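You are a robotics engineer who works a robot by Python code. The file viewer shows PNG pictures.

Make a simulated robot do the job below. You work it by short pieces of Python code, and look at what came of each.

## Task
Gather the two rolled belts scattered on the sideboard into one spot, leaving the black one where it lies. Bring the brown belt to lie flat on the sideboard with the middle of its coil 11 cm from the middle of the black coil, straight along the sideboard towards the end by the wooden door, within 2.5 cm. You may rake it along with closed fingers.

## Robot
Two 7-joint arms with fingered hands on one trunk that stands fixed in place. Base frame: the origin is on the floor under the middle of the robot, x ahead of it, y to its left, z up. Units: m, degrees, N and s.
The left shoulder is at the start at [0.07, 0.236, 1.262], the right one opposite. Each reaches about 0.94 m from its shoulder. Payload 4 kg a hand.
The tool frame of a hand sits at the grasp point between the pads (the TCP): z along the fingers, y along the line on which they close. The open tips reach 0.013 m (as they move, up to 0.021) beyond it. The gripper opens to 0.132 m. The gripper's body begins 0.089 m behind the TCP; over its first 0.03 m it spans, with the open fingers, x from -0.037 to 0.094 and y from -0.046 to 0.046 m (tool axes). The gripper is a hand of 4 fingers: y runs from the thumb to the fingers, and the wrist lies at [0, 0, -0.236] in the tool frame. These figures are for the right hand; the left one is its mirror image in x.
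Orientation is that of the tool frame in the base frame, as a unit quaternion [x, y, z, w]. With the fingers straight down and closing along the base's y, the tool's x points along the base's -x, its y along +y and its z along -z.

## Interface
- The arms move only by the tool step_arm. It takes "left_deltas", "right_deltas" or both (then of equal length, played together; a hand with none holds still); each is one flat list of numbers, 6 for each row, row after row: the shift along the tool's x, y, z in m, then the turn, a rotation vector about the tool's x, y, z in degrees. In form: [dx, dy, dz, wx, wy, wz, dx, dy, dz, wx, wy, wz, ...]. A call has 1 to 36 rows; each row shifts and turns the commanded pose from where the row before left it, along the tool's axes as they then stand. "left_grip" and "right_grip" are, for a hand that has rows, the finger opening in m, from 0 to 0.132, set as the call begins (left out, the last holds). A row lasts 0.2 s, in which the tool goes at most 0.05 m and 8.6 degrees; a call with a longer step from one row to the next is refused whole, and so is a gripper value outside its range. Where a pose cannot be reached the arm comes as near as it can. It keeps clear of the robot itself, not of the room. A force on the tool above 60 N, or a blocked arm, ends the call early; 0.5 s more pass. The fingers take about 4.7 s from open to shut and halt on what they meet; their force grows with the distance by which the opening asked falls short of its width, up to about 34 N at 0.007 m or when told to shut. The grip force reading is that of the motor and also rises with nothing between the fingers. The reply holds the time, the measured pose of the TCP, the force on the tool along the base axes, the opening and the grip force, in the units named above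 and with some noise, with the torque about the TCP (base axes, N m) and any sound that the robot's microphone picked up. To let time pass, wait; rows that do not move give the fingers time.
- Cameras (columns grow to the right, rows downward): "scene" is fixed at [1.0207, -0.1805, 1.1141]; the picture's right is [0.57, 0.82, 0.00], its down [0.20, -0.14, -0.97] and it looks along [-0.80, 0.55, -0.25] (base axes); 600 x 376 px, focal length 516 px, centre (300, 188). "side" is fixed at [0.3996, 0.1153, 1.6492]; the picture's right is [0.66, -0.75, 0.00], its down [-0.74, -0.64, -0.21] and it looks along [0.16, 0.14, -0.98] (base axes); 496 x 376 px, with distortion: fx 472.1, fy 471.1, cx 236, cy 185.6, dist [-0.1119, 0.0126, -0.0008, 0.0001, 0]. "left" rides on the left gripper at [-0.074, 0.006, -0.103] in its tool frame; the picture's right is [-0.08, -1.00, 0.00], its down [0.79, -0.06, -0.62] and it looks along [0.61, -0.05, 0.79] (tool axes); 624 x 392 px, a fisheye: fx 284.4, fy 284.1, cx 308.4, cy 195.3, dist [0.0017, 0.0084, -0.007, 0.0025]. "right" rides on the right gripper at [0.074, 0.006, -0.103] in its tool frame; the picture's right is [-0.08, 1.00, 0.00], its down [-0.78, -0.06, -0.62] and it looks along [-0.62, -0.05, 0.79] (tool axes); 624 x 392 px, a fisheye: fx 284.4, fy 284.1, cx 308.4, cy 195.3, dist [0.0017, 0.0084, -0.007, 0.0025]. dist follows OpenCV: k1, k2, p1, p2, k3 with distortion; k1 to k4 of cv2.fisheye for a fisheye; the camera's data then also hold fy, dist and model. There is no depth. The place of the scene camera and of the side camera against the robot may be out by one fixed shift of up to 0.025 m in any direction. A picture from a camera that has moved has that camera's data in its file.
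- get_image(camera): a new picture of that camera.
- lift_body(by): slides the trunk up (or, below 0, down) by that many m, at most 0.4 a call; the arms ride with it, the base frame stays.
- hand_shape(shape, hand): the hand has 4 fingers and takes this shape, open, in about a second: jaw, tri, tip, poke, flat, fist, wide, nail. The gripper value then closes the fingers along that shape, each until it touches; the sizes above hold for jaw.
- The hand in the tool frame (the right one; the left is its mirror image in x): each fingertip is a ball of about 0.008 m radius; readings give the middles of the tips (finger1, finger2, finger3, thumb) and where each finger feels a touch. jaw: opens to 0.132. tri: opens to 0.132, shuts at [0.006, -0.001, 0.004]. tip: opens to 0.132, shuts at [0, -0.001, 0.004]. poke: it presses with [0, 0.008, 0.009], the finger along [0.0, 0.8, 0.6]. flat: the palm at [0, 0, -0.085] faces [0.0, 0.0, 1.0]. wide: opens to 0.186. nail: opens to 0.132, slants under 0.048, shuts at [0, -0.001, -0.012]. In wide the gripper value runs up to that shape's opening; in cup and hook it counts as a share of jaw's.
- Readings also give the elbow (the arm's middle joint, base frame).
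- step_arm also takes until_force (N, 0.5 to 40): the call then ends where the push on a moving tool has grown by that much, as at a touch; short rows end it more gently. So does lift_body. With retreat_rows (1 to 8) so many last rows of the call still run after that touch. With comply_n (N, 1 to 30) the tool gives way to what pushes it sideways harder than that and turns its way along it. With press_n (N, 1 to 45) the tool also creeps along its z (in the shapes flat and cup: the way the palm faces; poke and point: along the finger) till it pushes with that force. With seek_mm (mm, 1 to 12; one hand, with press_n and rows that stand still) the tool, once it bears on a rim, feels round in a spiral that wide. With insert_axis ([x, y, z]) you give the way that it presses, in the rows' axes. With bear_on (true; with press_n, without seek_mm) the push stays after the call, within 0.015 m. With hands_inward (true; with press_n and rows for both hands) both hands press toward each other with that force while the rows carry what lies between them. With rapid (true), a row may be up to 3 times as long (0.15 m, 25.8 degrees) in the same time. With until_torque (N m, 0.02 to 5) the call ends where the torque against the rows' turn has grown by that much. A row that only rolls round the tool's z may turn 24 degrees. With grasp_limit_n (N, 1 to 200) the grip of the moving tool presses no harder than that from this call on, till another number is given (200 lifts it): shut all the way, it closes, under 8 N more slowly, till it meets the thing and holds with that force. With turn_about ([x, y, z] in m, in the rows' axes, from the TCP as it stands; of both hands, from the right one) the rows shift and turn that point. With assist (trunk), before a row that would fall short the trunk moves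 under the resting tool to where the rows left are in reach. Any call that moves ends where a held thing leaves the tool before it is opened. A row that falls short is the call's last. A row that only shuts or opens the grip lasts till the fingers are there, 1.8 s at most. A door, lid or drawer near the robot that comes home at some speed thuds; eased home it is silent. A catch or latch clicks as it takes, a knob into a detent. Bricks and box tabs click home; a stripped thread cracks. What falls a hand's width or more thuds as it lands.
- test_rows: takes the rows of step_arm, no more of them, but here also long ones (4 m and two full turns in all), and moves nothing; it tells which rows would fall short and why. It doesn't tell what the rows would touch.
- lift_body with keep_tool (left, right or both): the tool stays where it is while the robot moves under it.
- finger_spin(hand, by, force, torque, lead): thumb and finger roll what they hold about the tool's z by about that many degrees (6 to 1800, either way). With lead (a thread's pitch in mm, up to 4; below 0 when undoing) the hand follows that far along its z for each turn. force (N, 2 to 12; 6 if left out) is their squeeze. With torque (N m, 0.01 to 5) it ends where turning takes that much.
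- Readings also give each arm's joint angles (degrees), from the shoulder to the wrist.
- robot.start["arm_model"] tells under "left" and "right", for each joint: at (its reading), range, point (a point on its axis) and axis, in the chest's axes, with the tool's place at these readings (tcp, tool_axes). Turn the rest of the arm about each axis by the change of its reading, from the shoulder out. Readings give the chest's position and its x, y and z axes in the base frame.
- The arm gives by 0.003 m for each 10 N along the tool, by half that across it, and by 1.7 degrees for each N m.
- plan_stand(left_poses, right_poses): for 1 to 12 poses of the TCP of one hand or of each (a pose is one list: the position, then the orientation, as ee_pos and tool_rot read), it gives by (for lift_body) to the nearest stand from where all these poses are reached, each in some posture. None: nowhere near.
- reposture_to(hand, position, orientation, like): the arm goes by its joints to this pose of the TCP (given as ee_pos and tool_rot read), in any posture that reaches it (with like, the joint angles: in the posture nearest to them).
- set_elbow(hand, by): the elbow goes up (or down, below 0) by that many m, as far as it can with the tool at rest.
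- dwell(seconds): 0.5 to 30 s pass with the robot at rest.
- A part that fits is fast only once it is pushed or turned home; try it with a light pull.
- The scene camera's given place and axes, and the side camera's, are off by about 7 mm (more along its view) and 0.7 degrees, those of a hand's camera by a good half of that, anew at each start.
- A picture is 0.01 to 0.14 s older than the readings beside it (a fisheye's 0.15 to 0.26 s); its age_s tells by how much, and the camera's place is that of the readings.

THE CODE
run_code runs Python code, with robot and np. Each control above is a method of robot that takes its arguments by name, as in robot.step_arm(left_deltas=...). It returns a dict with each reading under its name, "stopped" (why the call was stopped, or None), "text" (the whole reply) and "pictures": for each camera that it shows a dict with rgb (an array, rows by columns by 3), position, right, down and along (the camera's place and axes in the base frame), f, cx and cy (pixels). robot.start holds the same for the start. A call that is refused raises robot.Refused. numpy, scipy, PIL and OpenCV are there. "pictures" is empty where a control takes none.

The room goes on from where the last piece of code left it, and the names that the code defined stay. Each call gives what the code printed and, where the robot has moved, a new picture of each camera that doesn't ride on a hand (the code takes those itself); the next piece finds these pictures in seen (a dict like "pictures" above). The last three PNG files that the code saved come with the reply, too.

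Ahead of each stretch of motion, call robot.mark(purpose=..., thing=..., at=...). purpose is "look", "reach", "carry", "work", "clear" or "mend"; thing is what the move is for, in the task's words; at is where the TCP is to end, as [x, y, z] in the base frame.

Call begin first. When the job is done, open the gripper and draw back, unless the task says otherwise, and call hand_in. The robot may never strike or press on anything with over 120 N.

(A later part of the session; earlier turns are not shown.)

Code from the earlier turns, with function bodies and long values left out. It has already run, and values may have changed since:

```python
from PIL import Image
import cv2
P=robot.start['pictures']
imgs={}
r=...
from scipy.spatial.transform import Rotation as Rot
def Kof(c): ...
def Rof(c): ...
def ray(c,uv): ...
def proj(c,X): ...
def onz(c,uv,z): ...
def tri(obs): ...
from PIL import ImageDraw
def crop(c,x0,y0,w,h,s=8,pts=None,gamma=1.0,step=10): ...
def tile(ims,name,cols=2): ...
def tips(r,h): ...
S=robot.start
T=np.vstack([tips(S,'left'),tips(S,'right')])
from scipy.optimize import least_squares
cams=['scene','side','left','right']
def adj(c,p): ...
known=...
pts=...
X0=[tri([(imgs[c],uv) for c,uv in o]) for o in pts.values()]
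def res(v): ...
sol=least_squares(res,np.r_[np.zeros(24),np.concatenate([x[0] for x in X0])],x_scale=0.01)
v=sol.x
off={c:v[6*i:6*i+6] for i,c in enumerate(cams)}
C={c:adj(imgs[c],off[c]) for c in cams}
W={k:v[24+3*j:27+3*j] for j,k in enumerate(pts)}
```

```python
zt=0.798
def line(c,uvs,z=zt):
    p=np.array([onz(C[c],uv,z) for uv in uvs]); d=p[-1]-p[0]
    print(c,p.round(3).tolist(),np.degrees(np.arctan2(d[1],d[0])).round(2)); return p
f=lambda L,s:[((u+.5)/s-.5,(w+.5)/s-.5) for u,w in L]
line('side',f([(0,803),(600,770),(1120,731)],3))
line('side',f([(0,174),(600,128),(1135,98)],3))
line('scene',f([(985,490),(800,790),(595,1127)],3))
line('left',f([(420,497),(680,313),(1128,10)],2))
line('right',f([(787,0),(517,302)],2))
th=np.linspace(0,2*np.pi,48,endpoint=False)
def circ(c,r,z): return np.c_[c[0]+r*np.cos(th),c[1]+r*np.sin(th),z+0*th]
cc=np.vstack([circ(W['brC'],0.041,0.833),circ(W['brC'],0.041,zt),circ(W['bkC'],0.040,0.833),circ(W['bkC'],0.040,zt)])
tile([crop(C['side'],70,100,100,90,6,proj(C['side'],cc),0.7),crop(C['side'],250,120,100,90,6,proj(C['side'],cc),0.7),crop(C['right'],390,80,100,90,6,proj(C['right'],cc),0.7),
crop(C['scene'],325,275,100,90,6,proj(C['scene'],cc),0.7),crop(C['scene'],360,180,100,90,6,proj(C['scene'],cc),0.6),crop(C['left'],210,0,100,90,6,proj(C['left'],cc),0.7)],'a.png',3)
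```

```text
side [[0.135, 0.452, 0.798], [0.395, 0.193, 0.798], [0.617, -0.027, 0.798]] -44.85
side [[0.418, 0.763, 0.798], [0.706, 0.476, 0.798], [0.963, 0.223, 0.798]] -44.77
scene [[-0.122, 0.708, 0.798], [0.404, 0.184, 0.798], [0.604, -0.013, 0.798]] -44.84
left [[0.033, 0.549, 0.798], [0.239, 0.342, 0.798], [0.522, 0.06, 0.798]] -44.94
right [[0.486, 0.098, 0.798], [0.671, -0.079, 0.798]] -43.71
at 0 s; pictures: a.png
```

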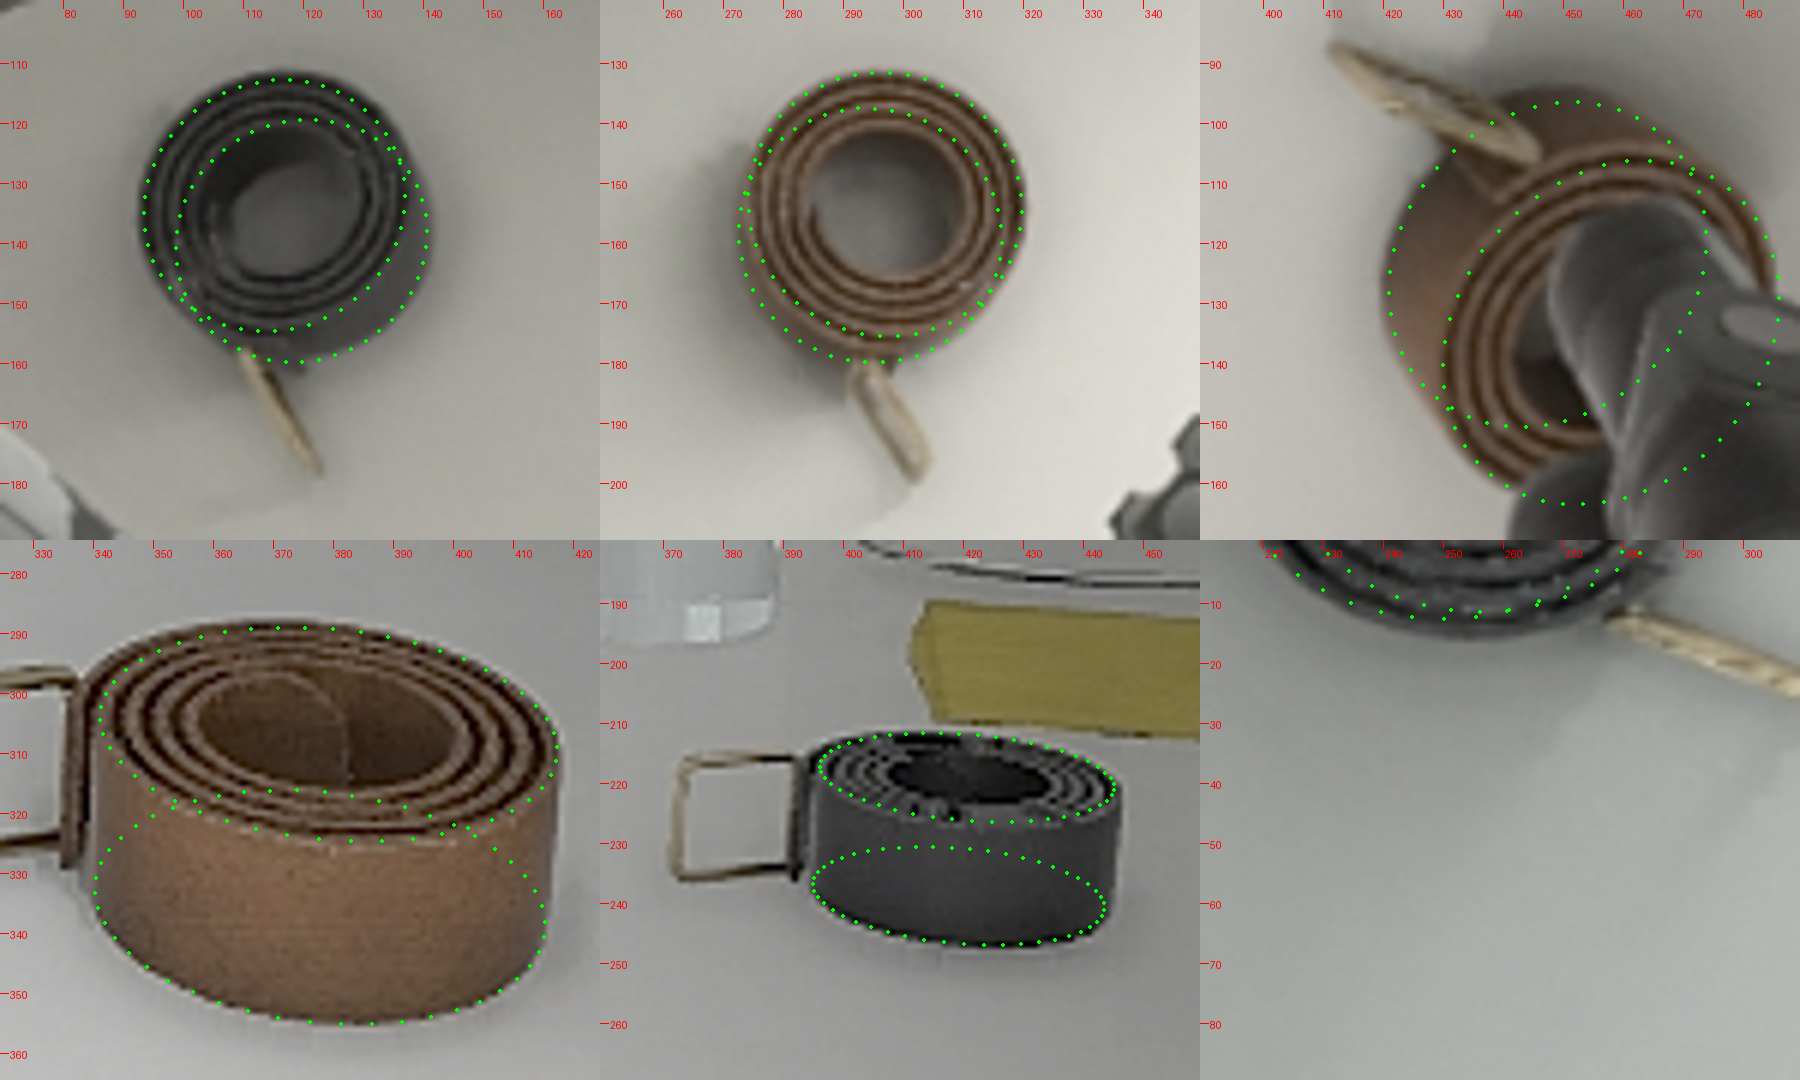

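```python
u=np.array([np.cos(np.radians(-44.85)),np.sin(np.radians(-44.85))])
bk=np.array([0.4560,0.4527]); br=np.array([0.6445,0.1813])
goal=bk+0.11*u; dv=goal-br; L=np.linalg.norm(dv); d2=dv/L; ang=np.degrees(np.arctan2(d2[1],d2[0]))
print(goal,L,ang)
R0=Rot.from_quat([0,1,0,0])
def ori(yang,lean=0,leandir=0):
    # tool y at base angle yang; fingers (tool z) point 'lean' degrees toward base angle leandir
    ax=np.array([np.sin(np.radians(leandir)),-np.cos(np.radians(leandir)),0])
    return Rot.from_rotvec(ax*np.radians(lean))*Rot.from_euler('z',yang-90,degrees=True)*R0
def rows(p0,r0,poses):
    out=[]
    for p,r in poses:
        out+=list(r0.inv().apply(np.array(p)-p0))+list(np.degrees((r0.inv()*r).as_rotvec()))
        p0,r0=np.array(p),r
    return [float(x) for x in out]
def cur(r,h): return np.array(r[h+'_ee_pos']),Rot.from_quat(r[h+'_tool_rot'])
A=np.r_[br-0.09*d2,0.818]; B=np.r_[goal-0.065*d2,0.818]
print(A,B,ori(ang,20,ang).apply([0,0,1]))
for h,o in [('left',ori(ang)),('left',ori(ang,15,ang)),('left',ori(ang-90)),('left',ori(ang+90)),('left',ori(ang-125)),('right',ori(ang)),('right',ori(ang,30,ang)),('right',ori(ang,35,85)),('right',ori(ang,45,ang))]:
    p0,r0=cur(S,h)
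    t=robot.test_rows(**{h+'_deltas':rows(p0,r0,[(A+[0,0,0.07],o),(A,o),((A+B)/2,o),(B,o)])})
    print(h,o.apply([0,1,0]).round(2),o.apply([0,0,1]).round(2),t['text'],'\n')
```

```text
[0.53398511 0.37512215] 0.22311559210093504 119.69123021228769
[0.68907931 0.10311634 0.818     ] [0.56618128 0.31865618 0.818     ] [-0.16941137  0.29711541 -0.93969262]
left [-0.5   0.87  0.  ] [ 0.  0. -1.] left hand would fall short: row 1, 2, 3, 4 (row 1: joint 1, 2 at its end (1 is at the shoulder); short by 0.191 m and 12.0 degrees; another posture of the arm reaches the last pose; with assist the robot looks for a place from which the rows are in reach)
left fingertips at the last pose, as now bent (base frame): [[0.548, 0.394, 0.815], [0.528, 0.382, 0.815], [0.508, 0.371, 0.815], [0.603, 0.252, 0.816]] 

left [-0.48  0.84  0.26] [-0.13  0.22 -0.97] left hand would fall short: row 1, 2, 3, 4 (row 1: joint 1, 2 at its end (1 is at the shoulder); short by 0.23 m and 16.0 degrees; another posture of the arm reaches the last pose; with assist the robot looks for a place from which the rows are in reach)
left fingertips at the last pose, as now bent (base frame): [[0.549, 0.393, 0.834], [0.529, 0.381, 0.834], [0.509, 0.37, 0.834], [0.601, 0.255, 0.796]] 

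left [0.87 0.5  0.  ] [ 0.  0. -1.] left hand would fall short: row 1, 2, 3, 4 (row 1: joint 1, 2 at its end (1 is at the shoulder); short by 0.191 m and 25.0 degrees; another posture of the arm reaches the last pose; with assist the robot looks for a place from which the rows are in reach)
left fingertips at the last pose, as now bent (base frame): [[0.641, 0.335, 0.815], [0.629, 0.355, 0.815], [0.618, 0.375, 0.815], [0.499, 0.28, 0.816]] 

left [-0.87 -0.5   0.  ] [ 0.  0. -1.] left hand would fall short: row 1, 2, 3, 4 (row 1: joint 1, 2 at its end (1 is at the shoulder); short by 0.189 m and 49.0 degrees; another posture of the arm reaches the last pose; with assist the robot looks for a place from which the rows are in reach)
left fingertips at the last pose, as now bent (base frame): [[0.489, 0.301, 0.815], [0.501, 0.281, 0.815], [0.512, 0.261, 0.815], [0.631, 0.356, 0.816]] 

left [ 1.   -0.09  0.  ] [ 0.  0. -1.] left hand would fall short: row 1, 2, 3, 4 (row 1: joint 1, 2, 7 at its end (1 is at the shoulder); short by 0.192 m and 40.0 degrees; another posture of the arm reaches the last pose; with assist the robot looks for a place from which the rows are in reach)
left fingertips at the last pose, as now bent (base frame): [[0.637, 0.288, 0.815], [0.639, 0.311, 0.815], [0.641, 0.334, 0.815], [0.489, 0.325, 0.816]] 

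right [-0.5   0.87  0.  ] [ 0.  0. -1.] right hand would fall short: row 1, 2, 3, 4 (row 1: joint 2, 3 at its end (1 is at the shoulder); short by 0.059 m and 8.0 degrees; no clear posture reaches the last pose from here; with assist the robot looks for a place from which the rows are in reach)
right fingertips at the last pose, as now bent (base frame): [[0.508, 0.371, 0.815], [0.528, 0.382, 0.815], [0.548, 0.394, 0.815], [0.601, 0.253, 0.816]] 

right [-0.43  0.75  0.5 ] [-0.25  0.43 -0.87] right hand would fall short: row 1, 2, 3, 4 (row 1: joint 3 at its end (1 is at the shoulder); short by 0.033 m and 6.0 degrees; no clear posture reaches the last pose from here; it does with the tool turned by [13.0, -23.0, -15.0] degrees about the base axes; with assist the robot looks for a place from which the rows are in reach)
right fingertips at the last pose, as now bent (base frame): [[0.511, 0.364, 0.853], [0.531, 0.376, 0.853], [0.551, 0.387, 0.853], [0.596, 0.263, 0.779]] 

right [-0.51  0.72  0.47] [ 0.05  0.57 -0.82] right hand would fall short: row 4 (row 4: joint 2 at its end (1 is at the shoulder); short by 0.011 m and 0.0 degrees; the last pose is in reach with the trunk moved by -0.1 m; with assist the robot looks for a place from which the rows are in reach)
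right fingertips at the last pose, as now bent (base frame): [[0.507, 0.365, 0.844], [0.527, 0.374, 0.851], [0.547, 0.383, 0.859], [0.603, 0.266, 0.782]] 

right [-0.35  0.61  0.71] [-0.35  0.61 -0.71] right hand would fall short: row 1, 2, 3, 4 (row 1: the arm is stretched; short by 0.037 m and 10.0 degrees; no clear posture reaches the last pose from here; with assist the robot looks for a place from which the rows are in reach)
right fingertips at the last pose, as now bent (base frame): [[0.517, 0.355, 0.869], [0.537, 0.366, 0.869], [0.557, 0.378, 0.869], [0.589, 0.274, 0.764]]
at 0 s; pictures: scene, side
```

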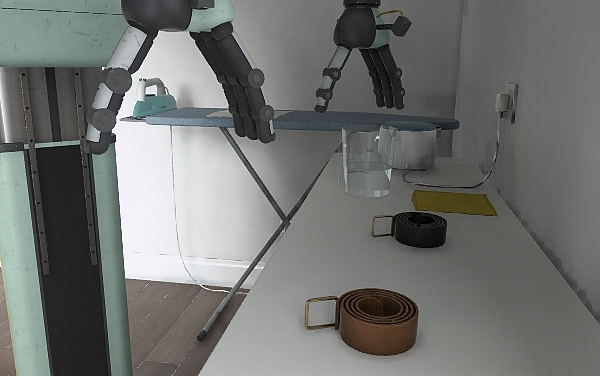

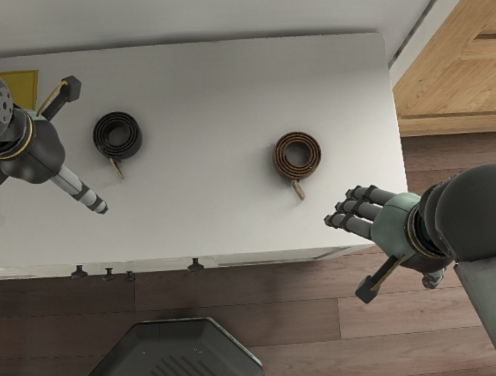

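```python
def ori2(pitch,roll,yaw=0):
    # pitch: fingers point forward along the push; roll: fingers point toward the wall side
    f3=np.r_[d2,0]; s3=np.array([d2[1],-d2[0],0])
    return Rot.from_euler('z',yaw,degrees=True)*Rot.from_rotvec(-f3*np.radians(roll))*Rot.from_rotvec(s3*np.radians(pitch))*ori(ang)
p0,r0=cur(S,'right')
A=np.r_[br-0.085*d2,0.822]; B=np.r_[goal-0.052*d2,0.822]
for pitch in [10,20,30]:
    for roll in [15,20,25,30,35]:
        o=ori2(pitch,roll)
        t=robot.test_rows(right_deltas=rows(p0,r0,[(A+[0,0,0.06],o),(A,o)]+[(A+(B-A)*k/6,o) for k in range(1,7)]))
        print(pitch,roll,o.apply([0,0,1]).round(2),o.apply([1,0,0]).round(2),t['text'].split('\n')[0][:230])
print(t.keys())
```

```text
10 15 [ 0.14  0.28 -0.95] [-0.84 -0.48 -0.26] right hand would fall short: row 5, 6, 7, 8 (row 5: joint 2 at its end (1 is at the shoulder); short by 0.033 m and 0.0 degrees; no clear posture reaches the last pose from here; it does with the tool turned by [29.0, -8.0, 2.0] d
10 20 [ 0.21  0.32 -0.93] [-0.82 -0.47 -0.34] right hand would fall short: row 6, 7, 8 (row 6: joint 2 at its end (1 is at the shoulder); short by 0.016 m and 0.0 degrees; no clear posture reaches the last pose from here; it does with the tool turned by [29.0, -8.0, 4.0] degr
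10 25 [ 0.28  0.36 -0.89] [-0.79 -0.45 -0.42] right hand would fall short: row 7, 8 (row 7: the arm would meet the robot's body; short by 0.011 m and 0.0 degrees; no clear posture reaches the last pose from here; it does with the tool turned by [14.0, -4.0, 3.0] degrees about
10 30 [ 0.34  0.39 -0.85] [-0.75 -0.43 -0.5 ] right hand would fall short: row 8 (row 8: the arm would meet the robot's body; short by 0.025 m and 0.0 degrees; the last pose is in reach with the trunk moved by -0.1 m; with assist the robot looks for a place from which the row
10 35 [ 0.4   0.43 -0.81] [-0.71 -0.41 -0.57] right hand would fall short: row 8 (row 8: the arm would meet the robot's body; short by 0.004 m and 0.0 degrees; another posture of the arm reaches the last pose; with assist the robot looks for a place from which the rows are in
20 15 [ 0.04  0.42 -0.91] [-0.84 -0.48 -0.26] right hand would fall short: row 6, 7, 8 (row 6: joint 2 at its end (1 is at the shoulder); short by 0.027 m and 0.0 degrees; no clear posture reaches the last pose from here; it does with the tool turned by [16.0, -23.0, -10.0] d
20 20 [ 0.11  0.46 -0.88] [-0.82 -0.47 -0.34] right hand would fall short: row 7, 8 (row 7: joint 2 at its end (1 is at the shoulder); short by 0.012 m and 0.0 degrees; no clear posture reaches the last pose from here; it does with the tool turned by [9.0, -11.0, -5.0] degree
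20 25 [ 0.18  0.49 -0.85] [-0.79 -0.45 -0.42] right hand would fall short: row 8 (row 8: the arm would meet the robot's body; short by 0.018 m and 0.0 degrees; the last pose is in reach with the trunk moved by -0.05 m; with assist the robot looks for a place from which the ro
20 30 [ 0.24  0.53 -0.81] [-0.75 -0.43 -0.5 ] every row is in reach
20 35 [ 0.3   0.56 -0.77] [-0.71 -0.41 -0.57] every row is in reach
30 15 [-0.05  0.55 -0.84] [-0.84 -0.48 -0.26] right hand would fall short: row 7, 8 (row 7: joint 2 at its end (1 is at the shoulder); short by 0.035 m and 0.0 degrees; the last pose is in reach with the trunk moved by -0.2 m; with assist the robot looks for a place from whic
30 20 [ 0.01  0.58 -0.81] [-0.82 -0.47 -0.34] right hand would fall short: row 8 (row 8: joint 2 at its end (1 is at the shoulder); short by 0.033 m and 0.0 degrees; the last pose is in reach with the trunk moved by -0.15 m; with assist the robot looks for a place from which 
30 25 [ 0.07  0.62 -0.78] [-0.79 -0.45 -0.42] every row is in reach
30 30 [ 0.13  0.65 -0.75] [-0.75 -0.43 -0.5 ] every row is in reach
30 35 [ 0.18  0.68 -0.71] [-0.71 -0.41 -0.57] every row is in reach
dict_keys(['stopped', 'text', 'every row is in reach', 'right fingertips at the last pose, as now bent (base frame)', 'pictures'])
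at 0 s; pictures: scene, side
```

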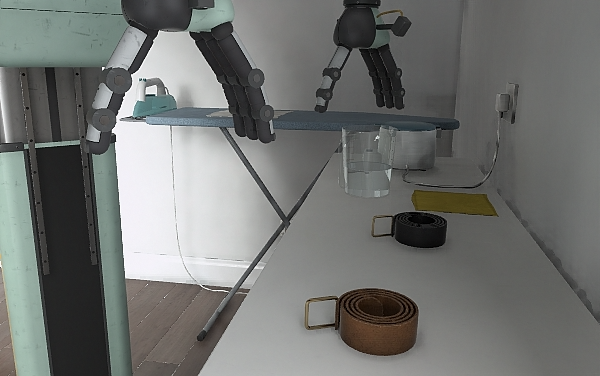

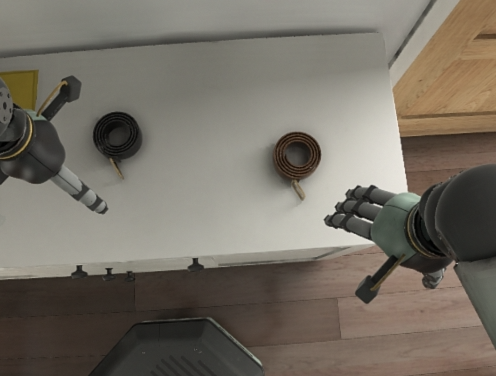

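```python
from scipy.spatial.transform import Slerp
def ease(t): return t*t*(3-2*t)
def seg(p0,r0,p1,r1,n,ctrl=None,e=ease):
    sl=Slerp([0,1],Rot.concatenate([r0,r1])); out=[]
    for k in range(1,n+1):
        t=min(1,e(k/n))
        p=p0+(p1-p0)*t if ctrl is None else (1-t)**2*p0+2*t*(1-t)*ctrl+t*t*p1
        out.append((p,sl(t)))
    return out
f3=np.r_[d2,0]; s3=np.array([d2[1],-d2[0],0])
shut=np.array([[0.023,0.008,0.005],[0,0.008,0.005],[-0.023,0.008,0.005],[0,-0.01,0.004]])
for pitch,roll,yaw in [(27,26,-3),(30,22,-5),(30,24,-4),(28,23,-6),(25,25,-5),(32,20,-7)]:
    o=ori2(pitch,roll,yaw)
    A=np.r_[br-0.085*d2,0.823]; B=np.r_[goal-0.048*d2,0.823]; H=A+[0,0,0.05]
    ps=seg(p0,r0,H,o,12)+seg(H,o,A,o,3)+seg(A,o,B,o,14)+seg(B,o,B-0.12*f3+[0,0,0.14],o,6)
    t=robot.test_rows(right_deltas=rows(p0,r0,ps))
    w=o.apply(shut)
    print(pitch,roll,yaw,t['text'].split('\n')[0][:200]); print(np.c_[w@f3,w@s3,w[:,2]].round(4).tolist())
```

```text
27 26 -3 every row is in reach
[[0.0104, -0.0198, -0.0108], [0.0094, 0.0009, -0.0007], [0.0083, 0.0215, 0.0093], [-0.0073, 0.0032, -0.0073]]
30 22 -5 every row is in reach
[[0.0112, -0.0203, -0.0089], [0.0094, 0.0009, -0.0003], [0.0075, 0.0222, 0.0083], [-0.0069, 0.0026, -0.0078]]
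30 24 -4 every row is in reach
[[0.0109, -0.0202, -0.0097], [0.0094, 0.0008, -0.0003], [0.0079, 0.0218, 0.0091], [-0.0069, 0.003, -0.0077]]
28 23 -6 every row is in reach
[[0.0115, -0.0198, -0.0096], [0.0093, 0.0012, -0.0006], [0.0071, 0.0223, 0.0084], [-0.0072, 0.0025, -0.0076]]
25 25 -5 every row is in reach
[[0.0111, -0.0195, -0.0108], [0.0093, 0.0013, -0.001], [0.0075, 0.0221, 0.0087], [-0.0076, 0.0027, -0.0071]]
32 20 -7 right hand would fall short: row 29 (row 29: joint 2 at its end (1 is at the shoulder); short by 0.004 m and 0.0 degrees; another posture of the arm reaches the last pose; with assist the robot looks 
[[0.012, -0.0203, -0.0079], [0.0094, 0.0012, -0.0], [0.0067, 0.0226, 0.0079], [-0.0067, 0.0022, -0.0082]]
at 0 s; pictures: scene, side
```

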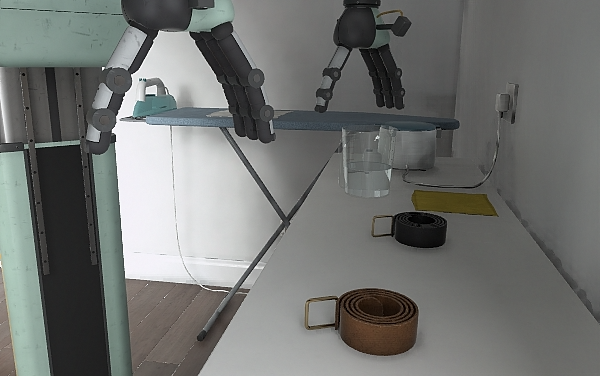

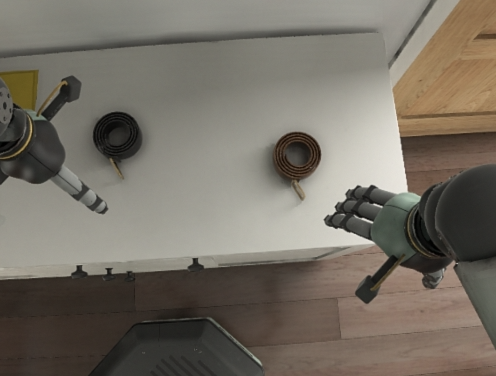

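```python
o=ori2(28,23,-5)
A=np.r_[br-0.09*d2,0.823]+0.004*s3; H=A+[0,0,0.03]
ps=seg(p0,r0,H,o,22,ctrl=H+np.array([-0.01,-0.02,0.10]))
rw=rows(p0,r0,ps)
B=np.r_[goal-0.05*d2,0.823]+0.004*s3
t=robot.test_rows(right_deltas=rows(p0,r0,ps+[(A,o)]+seg(A,o,B,o,12))); print(t['text'])
assert 'every row is in reach' in t['text']
robot.mark(purpose='reach',thing='brown belt',at=[float(x) for x in A])
r=robot.step_arm(right_deltas=rw,right_grip=0.0); print(r['text'])
def look():
    return {c:adj(robot.get_image(camera=c)['pictures'][c],off[c]) for c in cams}
C1=look()
T1=tips(r,'right'); print(T1)
al=np.vstack([cc,T1])
crop(C1['right'],0,0,624,392,2,proj(C1['right'],al),0.8,50).save('a.png')
tile([crop(C1['scene'],200,180,260,196,4,proj(C1['scene'],al),0.7,20),crop(C1['side'],240,90,200,196,4,proj(C1['side'],al),0.7,20)],'b.png')
```

```text
right hand would fall short: row 35 (row 35: joint 2 at its end (1 is at the shoulder); short by 0.005 m and 0.0 degrees; the last pose is in reach with the trunk moved by -0.1 m; with assist the robot looks for a place from which the rows are in reach)
right fingertips at the last pose, as now bent (base frame): [[0.502, 0.381, 0.844], [0.522, 0.39, 0.853], [0.541, 0.398, 0.862], [0.601, 0.281, 0.789]]
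Traceback (most recent call last):
  File "code8", line 8, in <module>
    assert 'every row is in reach' in t['text']
           ^^^^^^^^^^^^^^^^^^^^^^^^^^^^^^^^^^^^
AssertionError
at 0 s; pictures: scene, side
```

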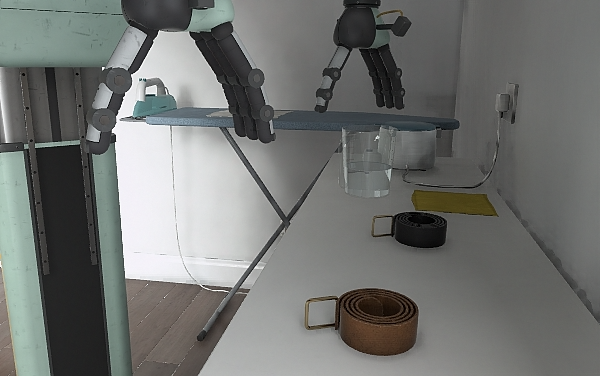

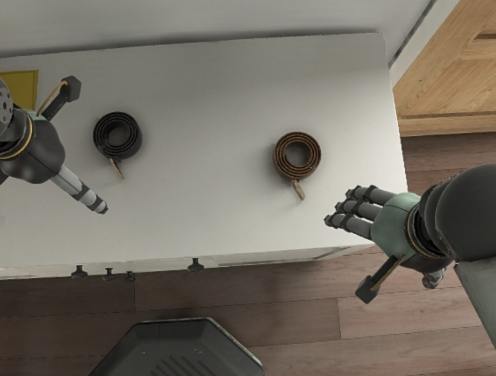

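```python
o=ori2(29,25,-5)
A=np.r_[br-0.09*d2,0.823]+0.004*s3; H=A+[0,0,0.03]
ps=seg(p0,r0,H,o,22,ctrl=H+np.array([-0.01,-0.02,0.10]))
rw=rows(p0,r0,ps)
B=np.r_[goal-0.052*d2,0.823]+0.004*s3
t=robot.test_rows(right_deltas=rows(p0,r0,ps+[(A,o)]+seg(A,o,B,o,12))); print(t['text'])
assert 'every row is in reach' in t['text']
robot.mark(purpose='reach',thing='brown belt',at=[float(x) for x in A])
r=robot.step_arm(right_deltas=rw,right_grip=0.0); print(r['text'])
def look():
    return {c:adj(robot.get_image(camera=c)['pictures'][c],off[c]) for c in cams}
C1=look()
T1=tips(r,'right'); print(T1)
al=np.vstack([cc,T1])
crop(C1['right'],0,0,624,392,2,proj(C1['right'],al),0.8,50).save('a.png')
tile([crop(C1['scene'],200,180,260,196,4,proj(C1['scene'],al),0.7,20),crop(C1['side'],240,90,200,196,4,proj(C1['side'],al),0.7,20)],'b.png')
```

```text
every row is in reach
right fingertips at the last pose, as now bent (base frame): [[0.502, 0.378, 0.844], [0.521, 0.386, 0.854], [0.54, 0.395, 0.863], [0.603, 0.28, 0.789]]
time_s: 5.7
left_ee_pos: [0.3554, 0.3928, 1.0204]
left_tool_rot: [0.0, 1.0, -0.001, -0.001]
left_contact_force: [-0.2, -0.4, 0.3]
left_wrist_torque: [-0.05, -0.03, 0.03]
left_gripper_width: 0.1317
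left_gripper_force: 0.1
left_shape: jaw
left_fingertips: [[-0.023, 0.074, 0.0051], [0.0, 0.0739, 0.0049], [0.0229, 0.0747, 0.0055], [0.0004, -0.0766, 0.0045]]
left_joint angles: [-9.3, 112.4, 11.9, 134.2, -75.4, 16.9, -129.5]
left_elbow: [0.1226, 0.5518, 1.3935]
right_ee_pos: [0.6899, 0.1045, 0.8561]
right_tool_rot: [-0.256, 0.911, 0.285, 0.151]
right_contact_force: [-0.6, 1.1, 0.0]
right_wrist_torque: [0.01, -0.03, 0.01]
right_gripper_width: 0.0
right_gripper_force: 3.2
right_shape: jaw
right_fingertips: [[0.0227, 0.0026, 0.0035], [0.0, 0.0058, 0.0059], [-0.0235, 0.0024, 0.0044], [0.0001, -0.0082, 0.0032]]
right_joint angles: [84.2, 4.2, -115.1, 51.6, -29.1, 24.6, 31.2]
right_elbow: [0.4142, -0.2345, 1.2125]
right joints allow a turn about the tool's z of: [240.0, -230.0]
trunk travel left (down, up): [-0.741, 0.199]
chest position: [0.0039, 0.0008, 1.2611]
chest axes: [[1.0, 0.0, -0.0034], [0.0, 1.0, -0.0015], [0.0034, 0.0015, 1.0]]
[[0.67022777 0.09978688 0.84491565]
 [0.68745652 0.11211835 0.85399282]
 [0.70848811 0.11776463 0.86357676]
 [0.6947642  0.10058012 0.84989805]]
at 6 s; pictures: scene, side, a.png
```

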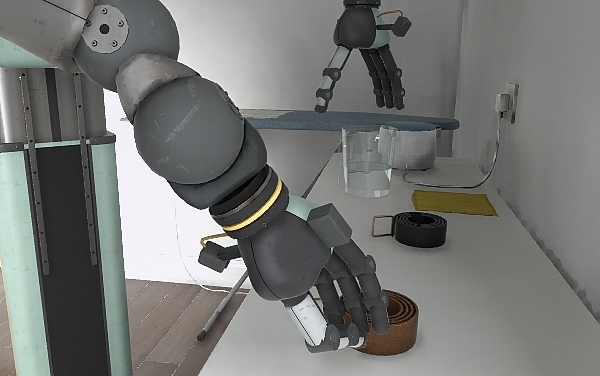

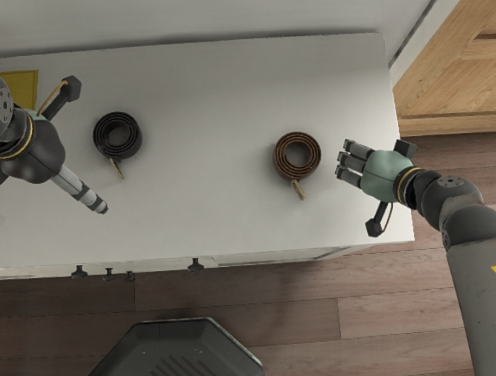

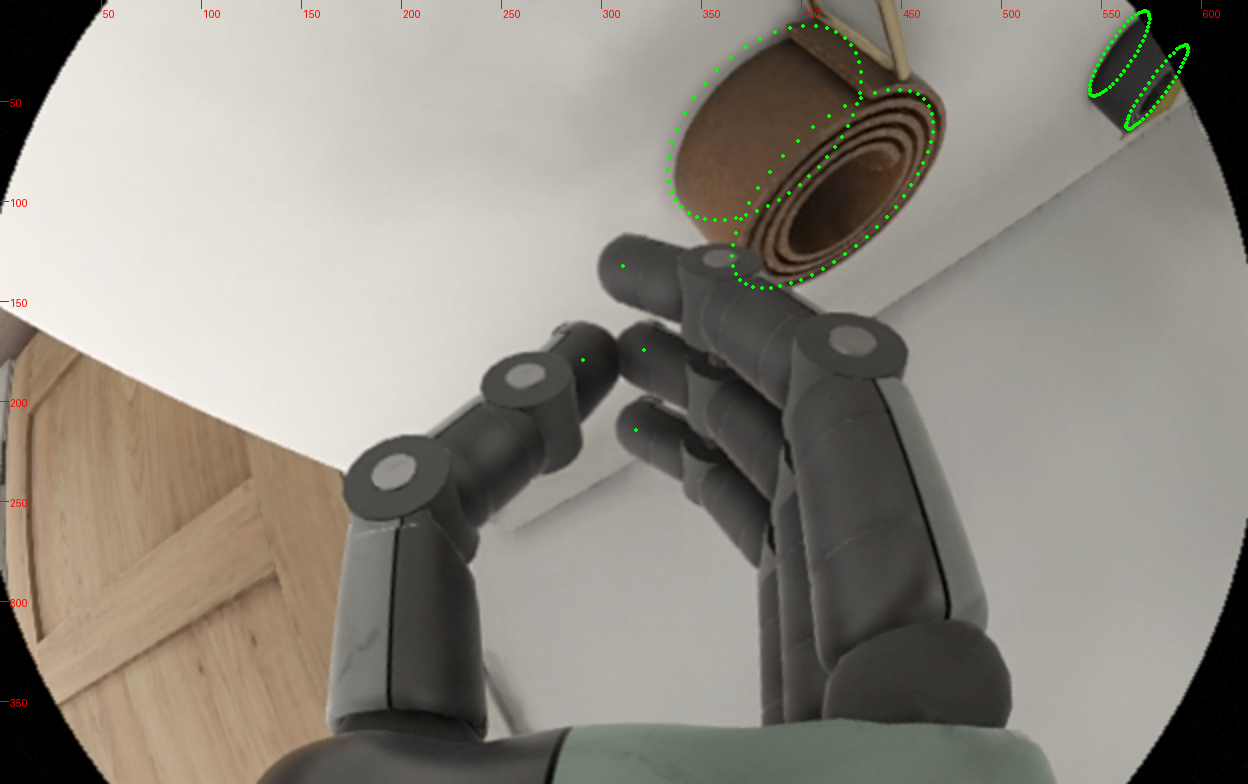

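```python
p1,r1=cur(r,'right')
def toolpt(uv,x):
    c=C1['right']; a=r1.inv().apply(c['position']-p1); d=r1.inv().apply(ray(c,uv))
    return a+d*(x-a[0])/d[0]
for nm,uv,x,xc,e1,e2 in [('thDIP',(262,187),0.0115,0,(240,192),(286,187)),('thPIP',(196.5,235),0.0125,0,(171,243),(224,232)),('f1DIP',(360,129),0.033,0.023,(338,129),(382,131)),('f1PIP',(426,170),0.034,0.023,(398,168),(453,176))]:
    q=toolpt(uv,x); rad=np.linalg.norm(toolpt(e1,x-.001)-toolpt(e2,x-.001))/2; q2=q.copy(); q2[0]=xc
    w=o.apply(q2); w2=o.apply(q)
    print(nm,q.round(4),round(rad,4),'centre f,s,z',np.round([w@f3,w@s3,w[2]],4),'face z',round(w2[2],4))
w=o.apply(np.array(r['right_fingertips'])); print(np.c_[w@f3,w@s3,w[:,2]].round(4))
print('cmd',H,'meas',p1, np.degrees((r1*o.inv()).as_rotvec()))
# strap-end corners from two hand views + scene
print(tri([(C1['right'],(393,19)),(C['scene'],(335,329))]),tri([(C1['right'],(427,48)),(C['right'],(438.5,112.5)),(C['scene'],(336,300.5))]))
print(tri([(C1['right'],(451,37)),(C['right'],(444.5,105.5)),(C['side'],(294,179.5))]))
tile([crop(C1['scene'],260,240,180,136,5,proj(C1['scene'],al),0.7,20),crop(C1['side'],260,110,150,136,5,proj(C1['side'],al),0.7,20)],'b2.png')
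crop(C1['right'],320,0,170,150,6,proj(C1['right'],al),0.8,10).save('a2.png')
```

```text
thDIP [ 0.0115 -0.017  -0.0172] 0.0089 centre f,s,z [-0.0229 -0.0049  0.0062] face z 0.0013
thPIP [ 0.0125 -0.0356 -0.0428] 0.0095 centre f,s,z [-0.0509 -0.013   0.0183] face z 0.013
f1DIP [ 0.033   0.0195 -0.0176] 0.0075 centre f,s,z [ 0.0112 -0.0305  0.0128] face z 0.0086
f1PIP [ 0.034   0.0327 -0.0453] 0.0074 centre f,s,z [ 0.0105 -0.0435  0.0405] face z 0.0359
[[ 0.0057 -0.0194 -0.0112]
 [ 0.0078  0.0017 -0.0021]
 [ 0.0023  0.0227  0.0075]
 [-0.0058  0.0023 -0.0062]]
cmd [0.69255414 0.10509764 0.853     ] meas [0.6899 0.1045 0.8561] [0.11246947 0.14638542 0.19463094]
(array([0.61586005, 0.14646248, 0.80462007]), [0.0026, 0.0026]) (array([0.61449507, 0.14666405, 0.83513549]), [0.0023, 0.0021, 0.0009])
(array([0.60369018, 0.15407049, 0.83632351]), [0.0011, 0.0017, 0.0008])
at 6 s; pictures: b2.png, a2.png
```

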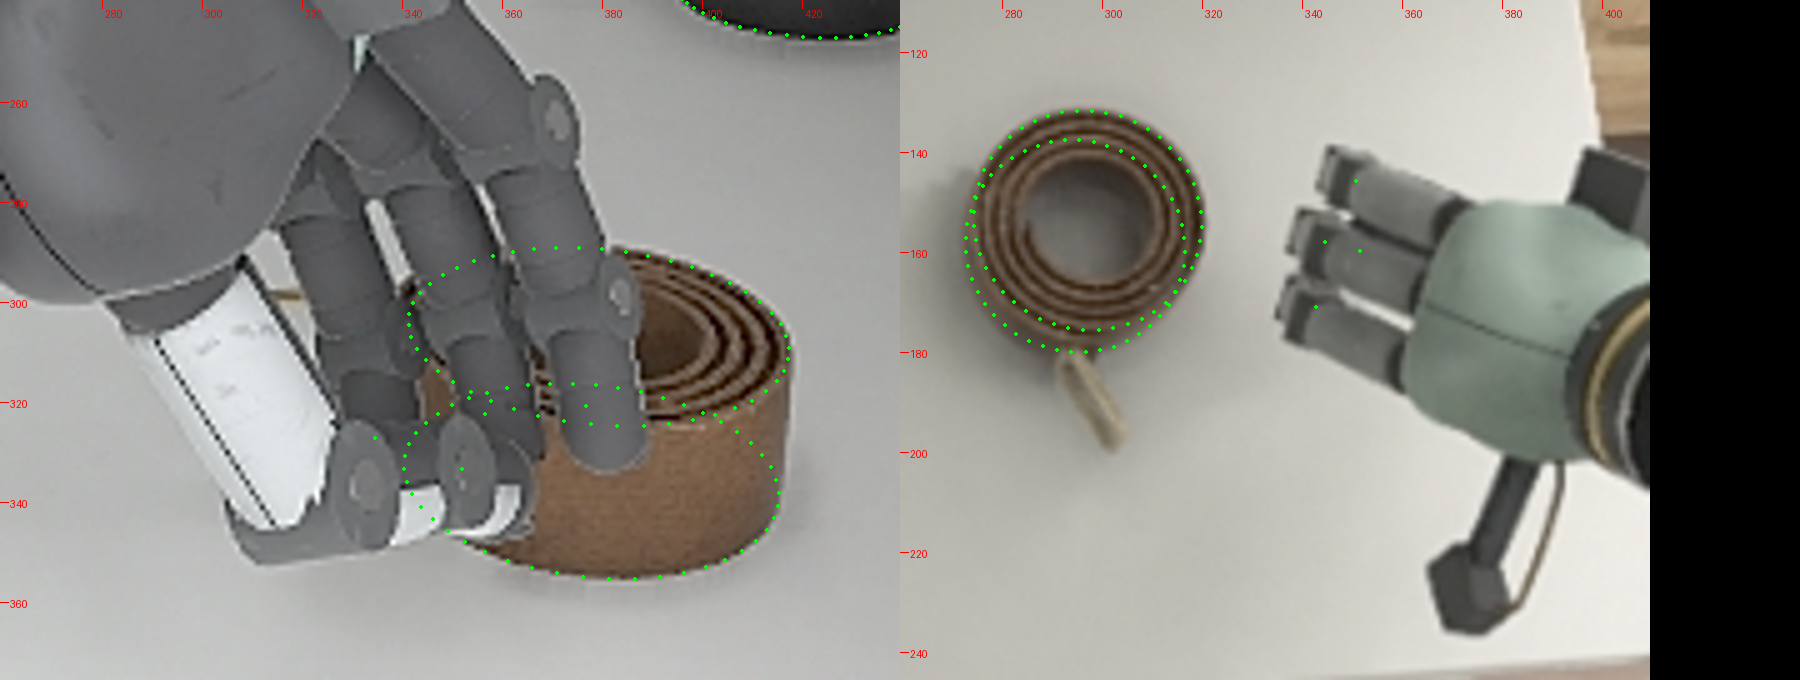

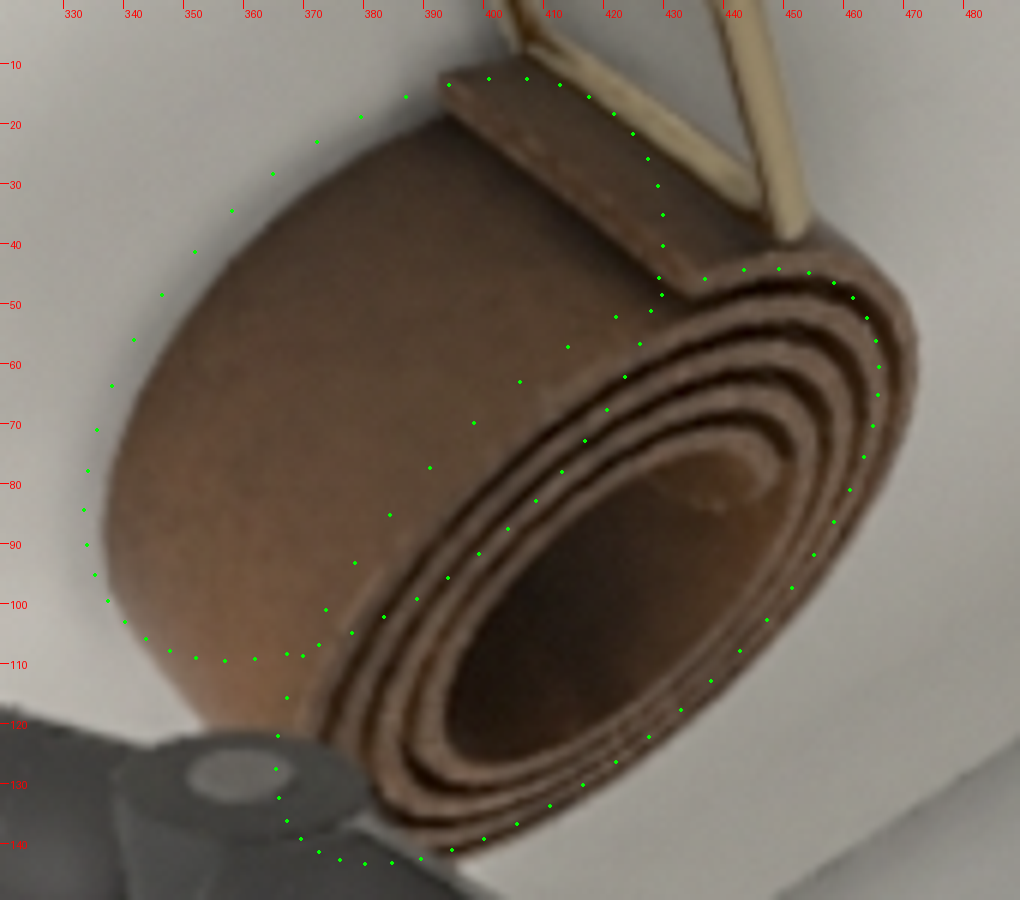

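```python
zr=0.8245
def tcp_for(c): return np.r_[c,zr]-0.057*f3+0.016*s3
K=tcp_for(br); M=tcp_for(br+0.11*d2); B=tcp_for(goal)
K0=K-0.008*f3
ps=seg(p1,r1,K0,o,8,ctrl=K-0.032*f3,e=lambda t:t*t*(2-t))
n=17
ps+=seg(K0,o,M,o,n,e=lambda t:0.7*t+1.6*t*t-1.3*t**3)
print(np.round(np.linalg.norm(np.diff([p1]+[p for p,_ in ps],axis=0),axis=1),4))
t=robot.test_rows(right_deltas=rows(p1,r1,ps+seg(M,o,B+0.004*f3,o,11))); print(t['text'])
assert 'every row is in reach' in t['text']
robot.mark(purpose='work',thing='brown belt',at=[float(x) for x in B])
r=robot.step_arm(right_deltas=rows(p1,r1,ps)); print(r['text'])
C2=look(); T2=tips(r,'right')
e=br+0.11*d2
al=np.vstack([circ(e,0.041,0.834),circ(goal,0.041,0.834),circ(bk,0.041,0.834),T2])
crop(C2['right'],0,0,624,392,2,proj(C2['right'],al),0.8,50).save('a3.png')
tile([crop(C2['scene'],300,190,180,150,5,proj(C2['scene'],al),0.7,20),crop(C2['side'],80,80,260,140,4,proj(C2['side'],al),0.7,20)],'b3.png')
```

```text
[0.002  0.0052 0.007  0.0074 0.0071 0.0066 0.0064 0.0062 0.0055 0.0066
 0.0075 0.0083 0.0088 0.0092 0.0094 0.0094 0.0092 0.0088 0.0082 0.0075
 0.0065 0.0054 0.0041 0.0026 0.0009]
right hand would fall short: row 34, 35 (row 34: joint 2 at its end (1 is at the shoulder); short by 0.004 m and 0.0 degrees; the last pose is in reach with the trunk moved by -0.1 m; with assist the robot looks for a place from which the rows are in reach)
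right fingertips at the last pose, as now bent (base frame): [[0.556, 0.332, 0.811], [0.573, 0.345, 0.821], [0.594, 0.349, 0.831], [0.581, 0.333, 0.817]]
Traceback (most recent call last):
  File "code11", line 11, in <module>
    assert 'every row is in reach' in t['text']
           ^^^^^^^^^^^^^^^^^^^^^^^^^^^^^^^^^^^^
AssertionError
at 6 s; pictures: scene, side
```

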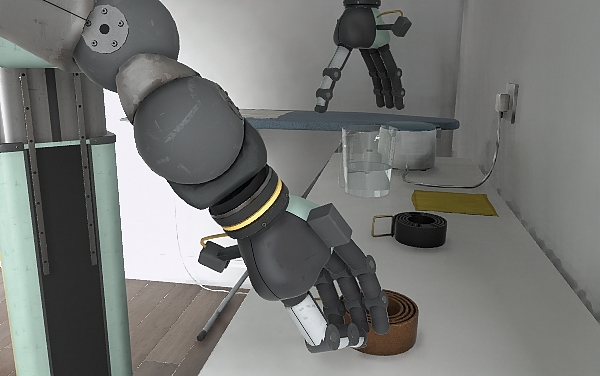

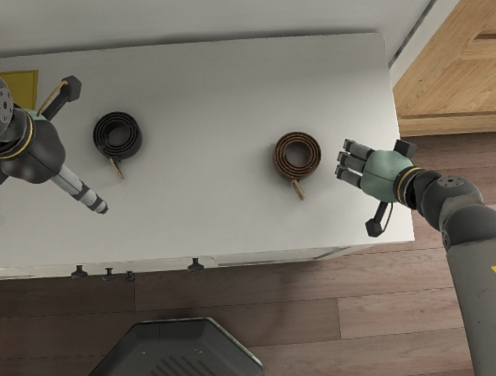

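```python
ft=np.array(r['right_fingertips'])
dips=np.array([[0.023,0.0195,-0.0176],[0,0.0215,-0.0165],[-0.023,0.0195,-0.0176]])
def notch(o,zr):
    pts=[]
    for i in range(3):
        w=o.apply(ft[i]+np.linspace(0,1,21)[:,None]*(dips[i]-ft[i]))
        dz=np.clip(w[:,2]+zr-0.835,0,None); ok=dz<0.008
        pts.append((w[ok]@f3,w[ok]@s3,0.040+np.sqrt(0.008**2-dz[ok]**2)))
    cs=np.linspace(-0.028,0.0,57)
    F=np.array([max((p[0]+np.sqrt(np.clip(p[2]**2-(c-p[1])**2,0,None))).max() for p in pts[:2]) for c in cs])
    k=F[8:-12].argmin()+8; return cs[k],F[k]
for pr in [(29,27,-5),(30,28,-5),(31,27,-6),(30,29,-5)]:
    oo=ori2(*pr); zz=0.7995+0.0055+0.008-oo.apply(ft)[:,2].min()
    c,F=notch(oo,zz)
    tf=lambda q:np.r_[q,zz]-F*f3-c*s3
    for ex in [0.004,0.015]:
        ps=seg(p1,r1,tf(br),oo,6)+seg(tf(br),oo,tf(goal)+ex*f3,oo,28)
        print(pr,round(zz,4),round(c,4),round(F,4),ex,robot.test_rows(right_deltas=rows(p1,r1,ps))['text'].split('\n')[0][:130])
```

```text
(29, 27, -5) 0.8249 -0.0155 0.0568 0.004 every row is in reach
(29, 27, -5) 0.8249 -0.0155 0.0568 0.015 right hand would fall short: row 31, 32 (row 31: the arm would meet the robot's body; short by 0.005 m and 0.0 degrees; the last p
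(30, 28, -5) 0.8252 -0.016 0.0564 0.004 every row is in reach
(30, 28, -5) 0.8252 -0.016 0.0564 0.015 every row is in reach
(31, 27, -6) 0.8248 -0.0155 0.0563 0.004 every row is in reach
(31, 27, -6) 0.8248 -0.0155 0.0563 0.015 every row is in reach
(30, 29, -5) 0.8255 -0.016 0.0564 0.004 every row is in reach
(30, 29, -5) 0.8255 -0.016 0.0564 0.015 every row is in reach
at 6 s; pictures: scene, side
```

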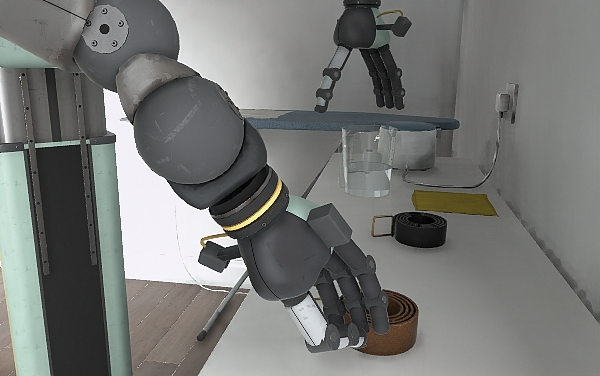

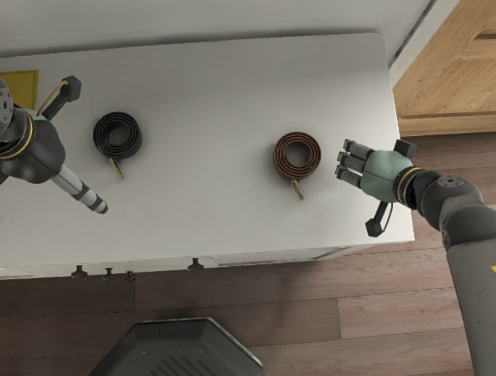

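```python
o=ori2(31,27,-6); zr=0.825
def tcp_for(c): return np.r_[c,zr]-0.0563*f3+0.015*s3
K=tcp_for(br); M=tcp_for(br+0.11*d2); B=tcp_for(goal)
K0=K-0.008*f3
ps=seg(p1,r1,K0,o,8,ctrl=K-0.032*f3,e=lambda t:t*t*(2-t))
ps+=seg(K0,o,M,o,17,e=lambda t:0.7*t+1.6*t*t-1.3*t**3)
t=robot.test_rows(right_deltas=rows(p1,r1,ps+seg(M,o,B+0.004*f3,o,11))); print(t['text'])
assert 'every row is in reach' in t['text']
robot.mark(purpose='work',thing='brown belt',at=[float(x) for x in B])
r=robot.step_arm(right_deltas=rows(p1,r1,ps)); print(r['text']); print('wanted',M)
C2=look(); T2=tips(r,'right')
e=br+0.11*d2
al=np.vstack([circ(e,0.041,0.834),circ(goal,0.041,0.834),circ(bk,0.041,0.834),T2])
crop(C2['right'],0,0,624,392,2,proj(C2['right'],al),0.8,50).save('a3.png')
tile([crop(C2['scene'],300,190,180,150,5,proj(C2['scene'],al),0.7,20),crop(C2['side'],80,80,260,140,4,proj(C2['side'],al),0.7,20)],'b3.png',1)
```

```text
every row is in reach
right fingertips at the last pose, as now bent (base frame): [[0.555, 0.333, 0.811], [0.572, 0.345, 0.822], [0.593, 0.349, 0.832], [0.579, 0.334, 0.817]]
time_s: 10.9
left_ee_pos: [0.3555, 0.3929, 1.0204]
left_tool_rot: [0.0, 1.0, -0.001, -0.001]
left_contact_force: [-0.5, 0.3, 0.5]
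left_wrist_torque: [0.01, -0.04, 0.02]
left_gripper_width: 0.1317
left_gripper_force: 0.0
left_shape: jaw
left_fingertips: [[-0.023, 0.074, 0.0051], [0.0, 0.0739, 0.0049], [0.0229, 0.0747, 0.0055], [0.0004, -0.0766, 0.0045]]
left_joint angles: [-9.4, 112.5, 12.1, 134.2, -75.4, 16.9, -129.3]
left_elbow: [0.1226, 0.5518, 1.3935]
right_ee_pos: [0.6325, 0.2348, 0.8231]
right_tool_rot: [-0.255, 0.905, 0.298, 0.167]
right_contact_force: [-0.4, -1.3, 0.1]
right_wrist_torque: [0.01, 0.01, 0.04]
right_gripper_width: 0.0
right_gripper_force: 3.7
right_shape: jaw
right_fingertips: [[0.0227, 0.0026, 0.0035], [0.0, 0.0058, 0.0059], [-0.0235, 0.0024, 0.0044], [0.0005, -0.0089, 0.0028]]
right_joint angles: [77.2, -8.4, -111.5, 47.2, -27.7, 14.0, 33.5]
right_elbow: [0.3975, -0.1548, 1.1773]
right joints allow a turn about the tool's z of: [210.0, -240.0]
trunk travel left (down, up): [-0.741, 0.199]
chest position: [0.005, 0.0031, 1.2612]
chest axes: [[1.0, 0.0, -0.0033], [0.0, 1.0, -0.002], [0.0033, 0.002, 1.0]]
wanted [0.63093162 0.23537947 0.825     ]
at 11 s; pictures: scene, side, a3.png, b3.png
```

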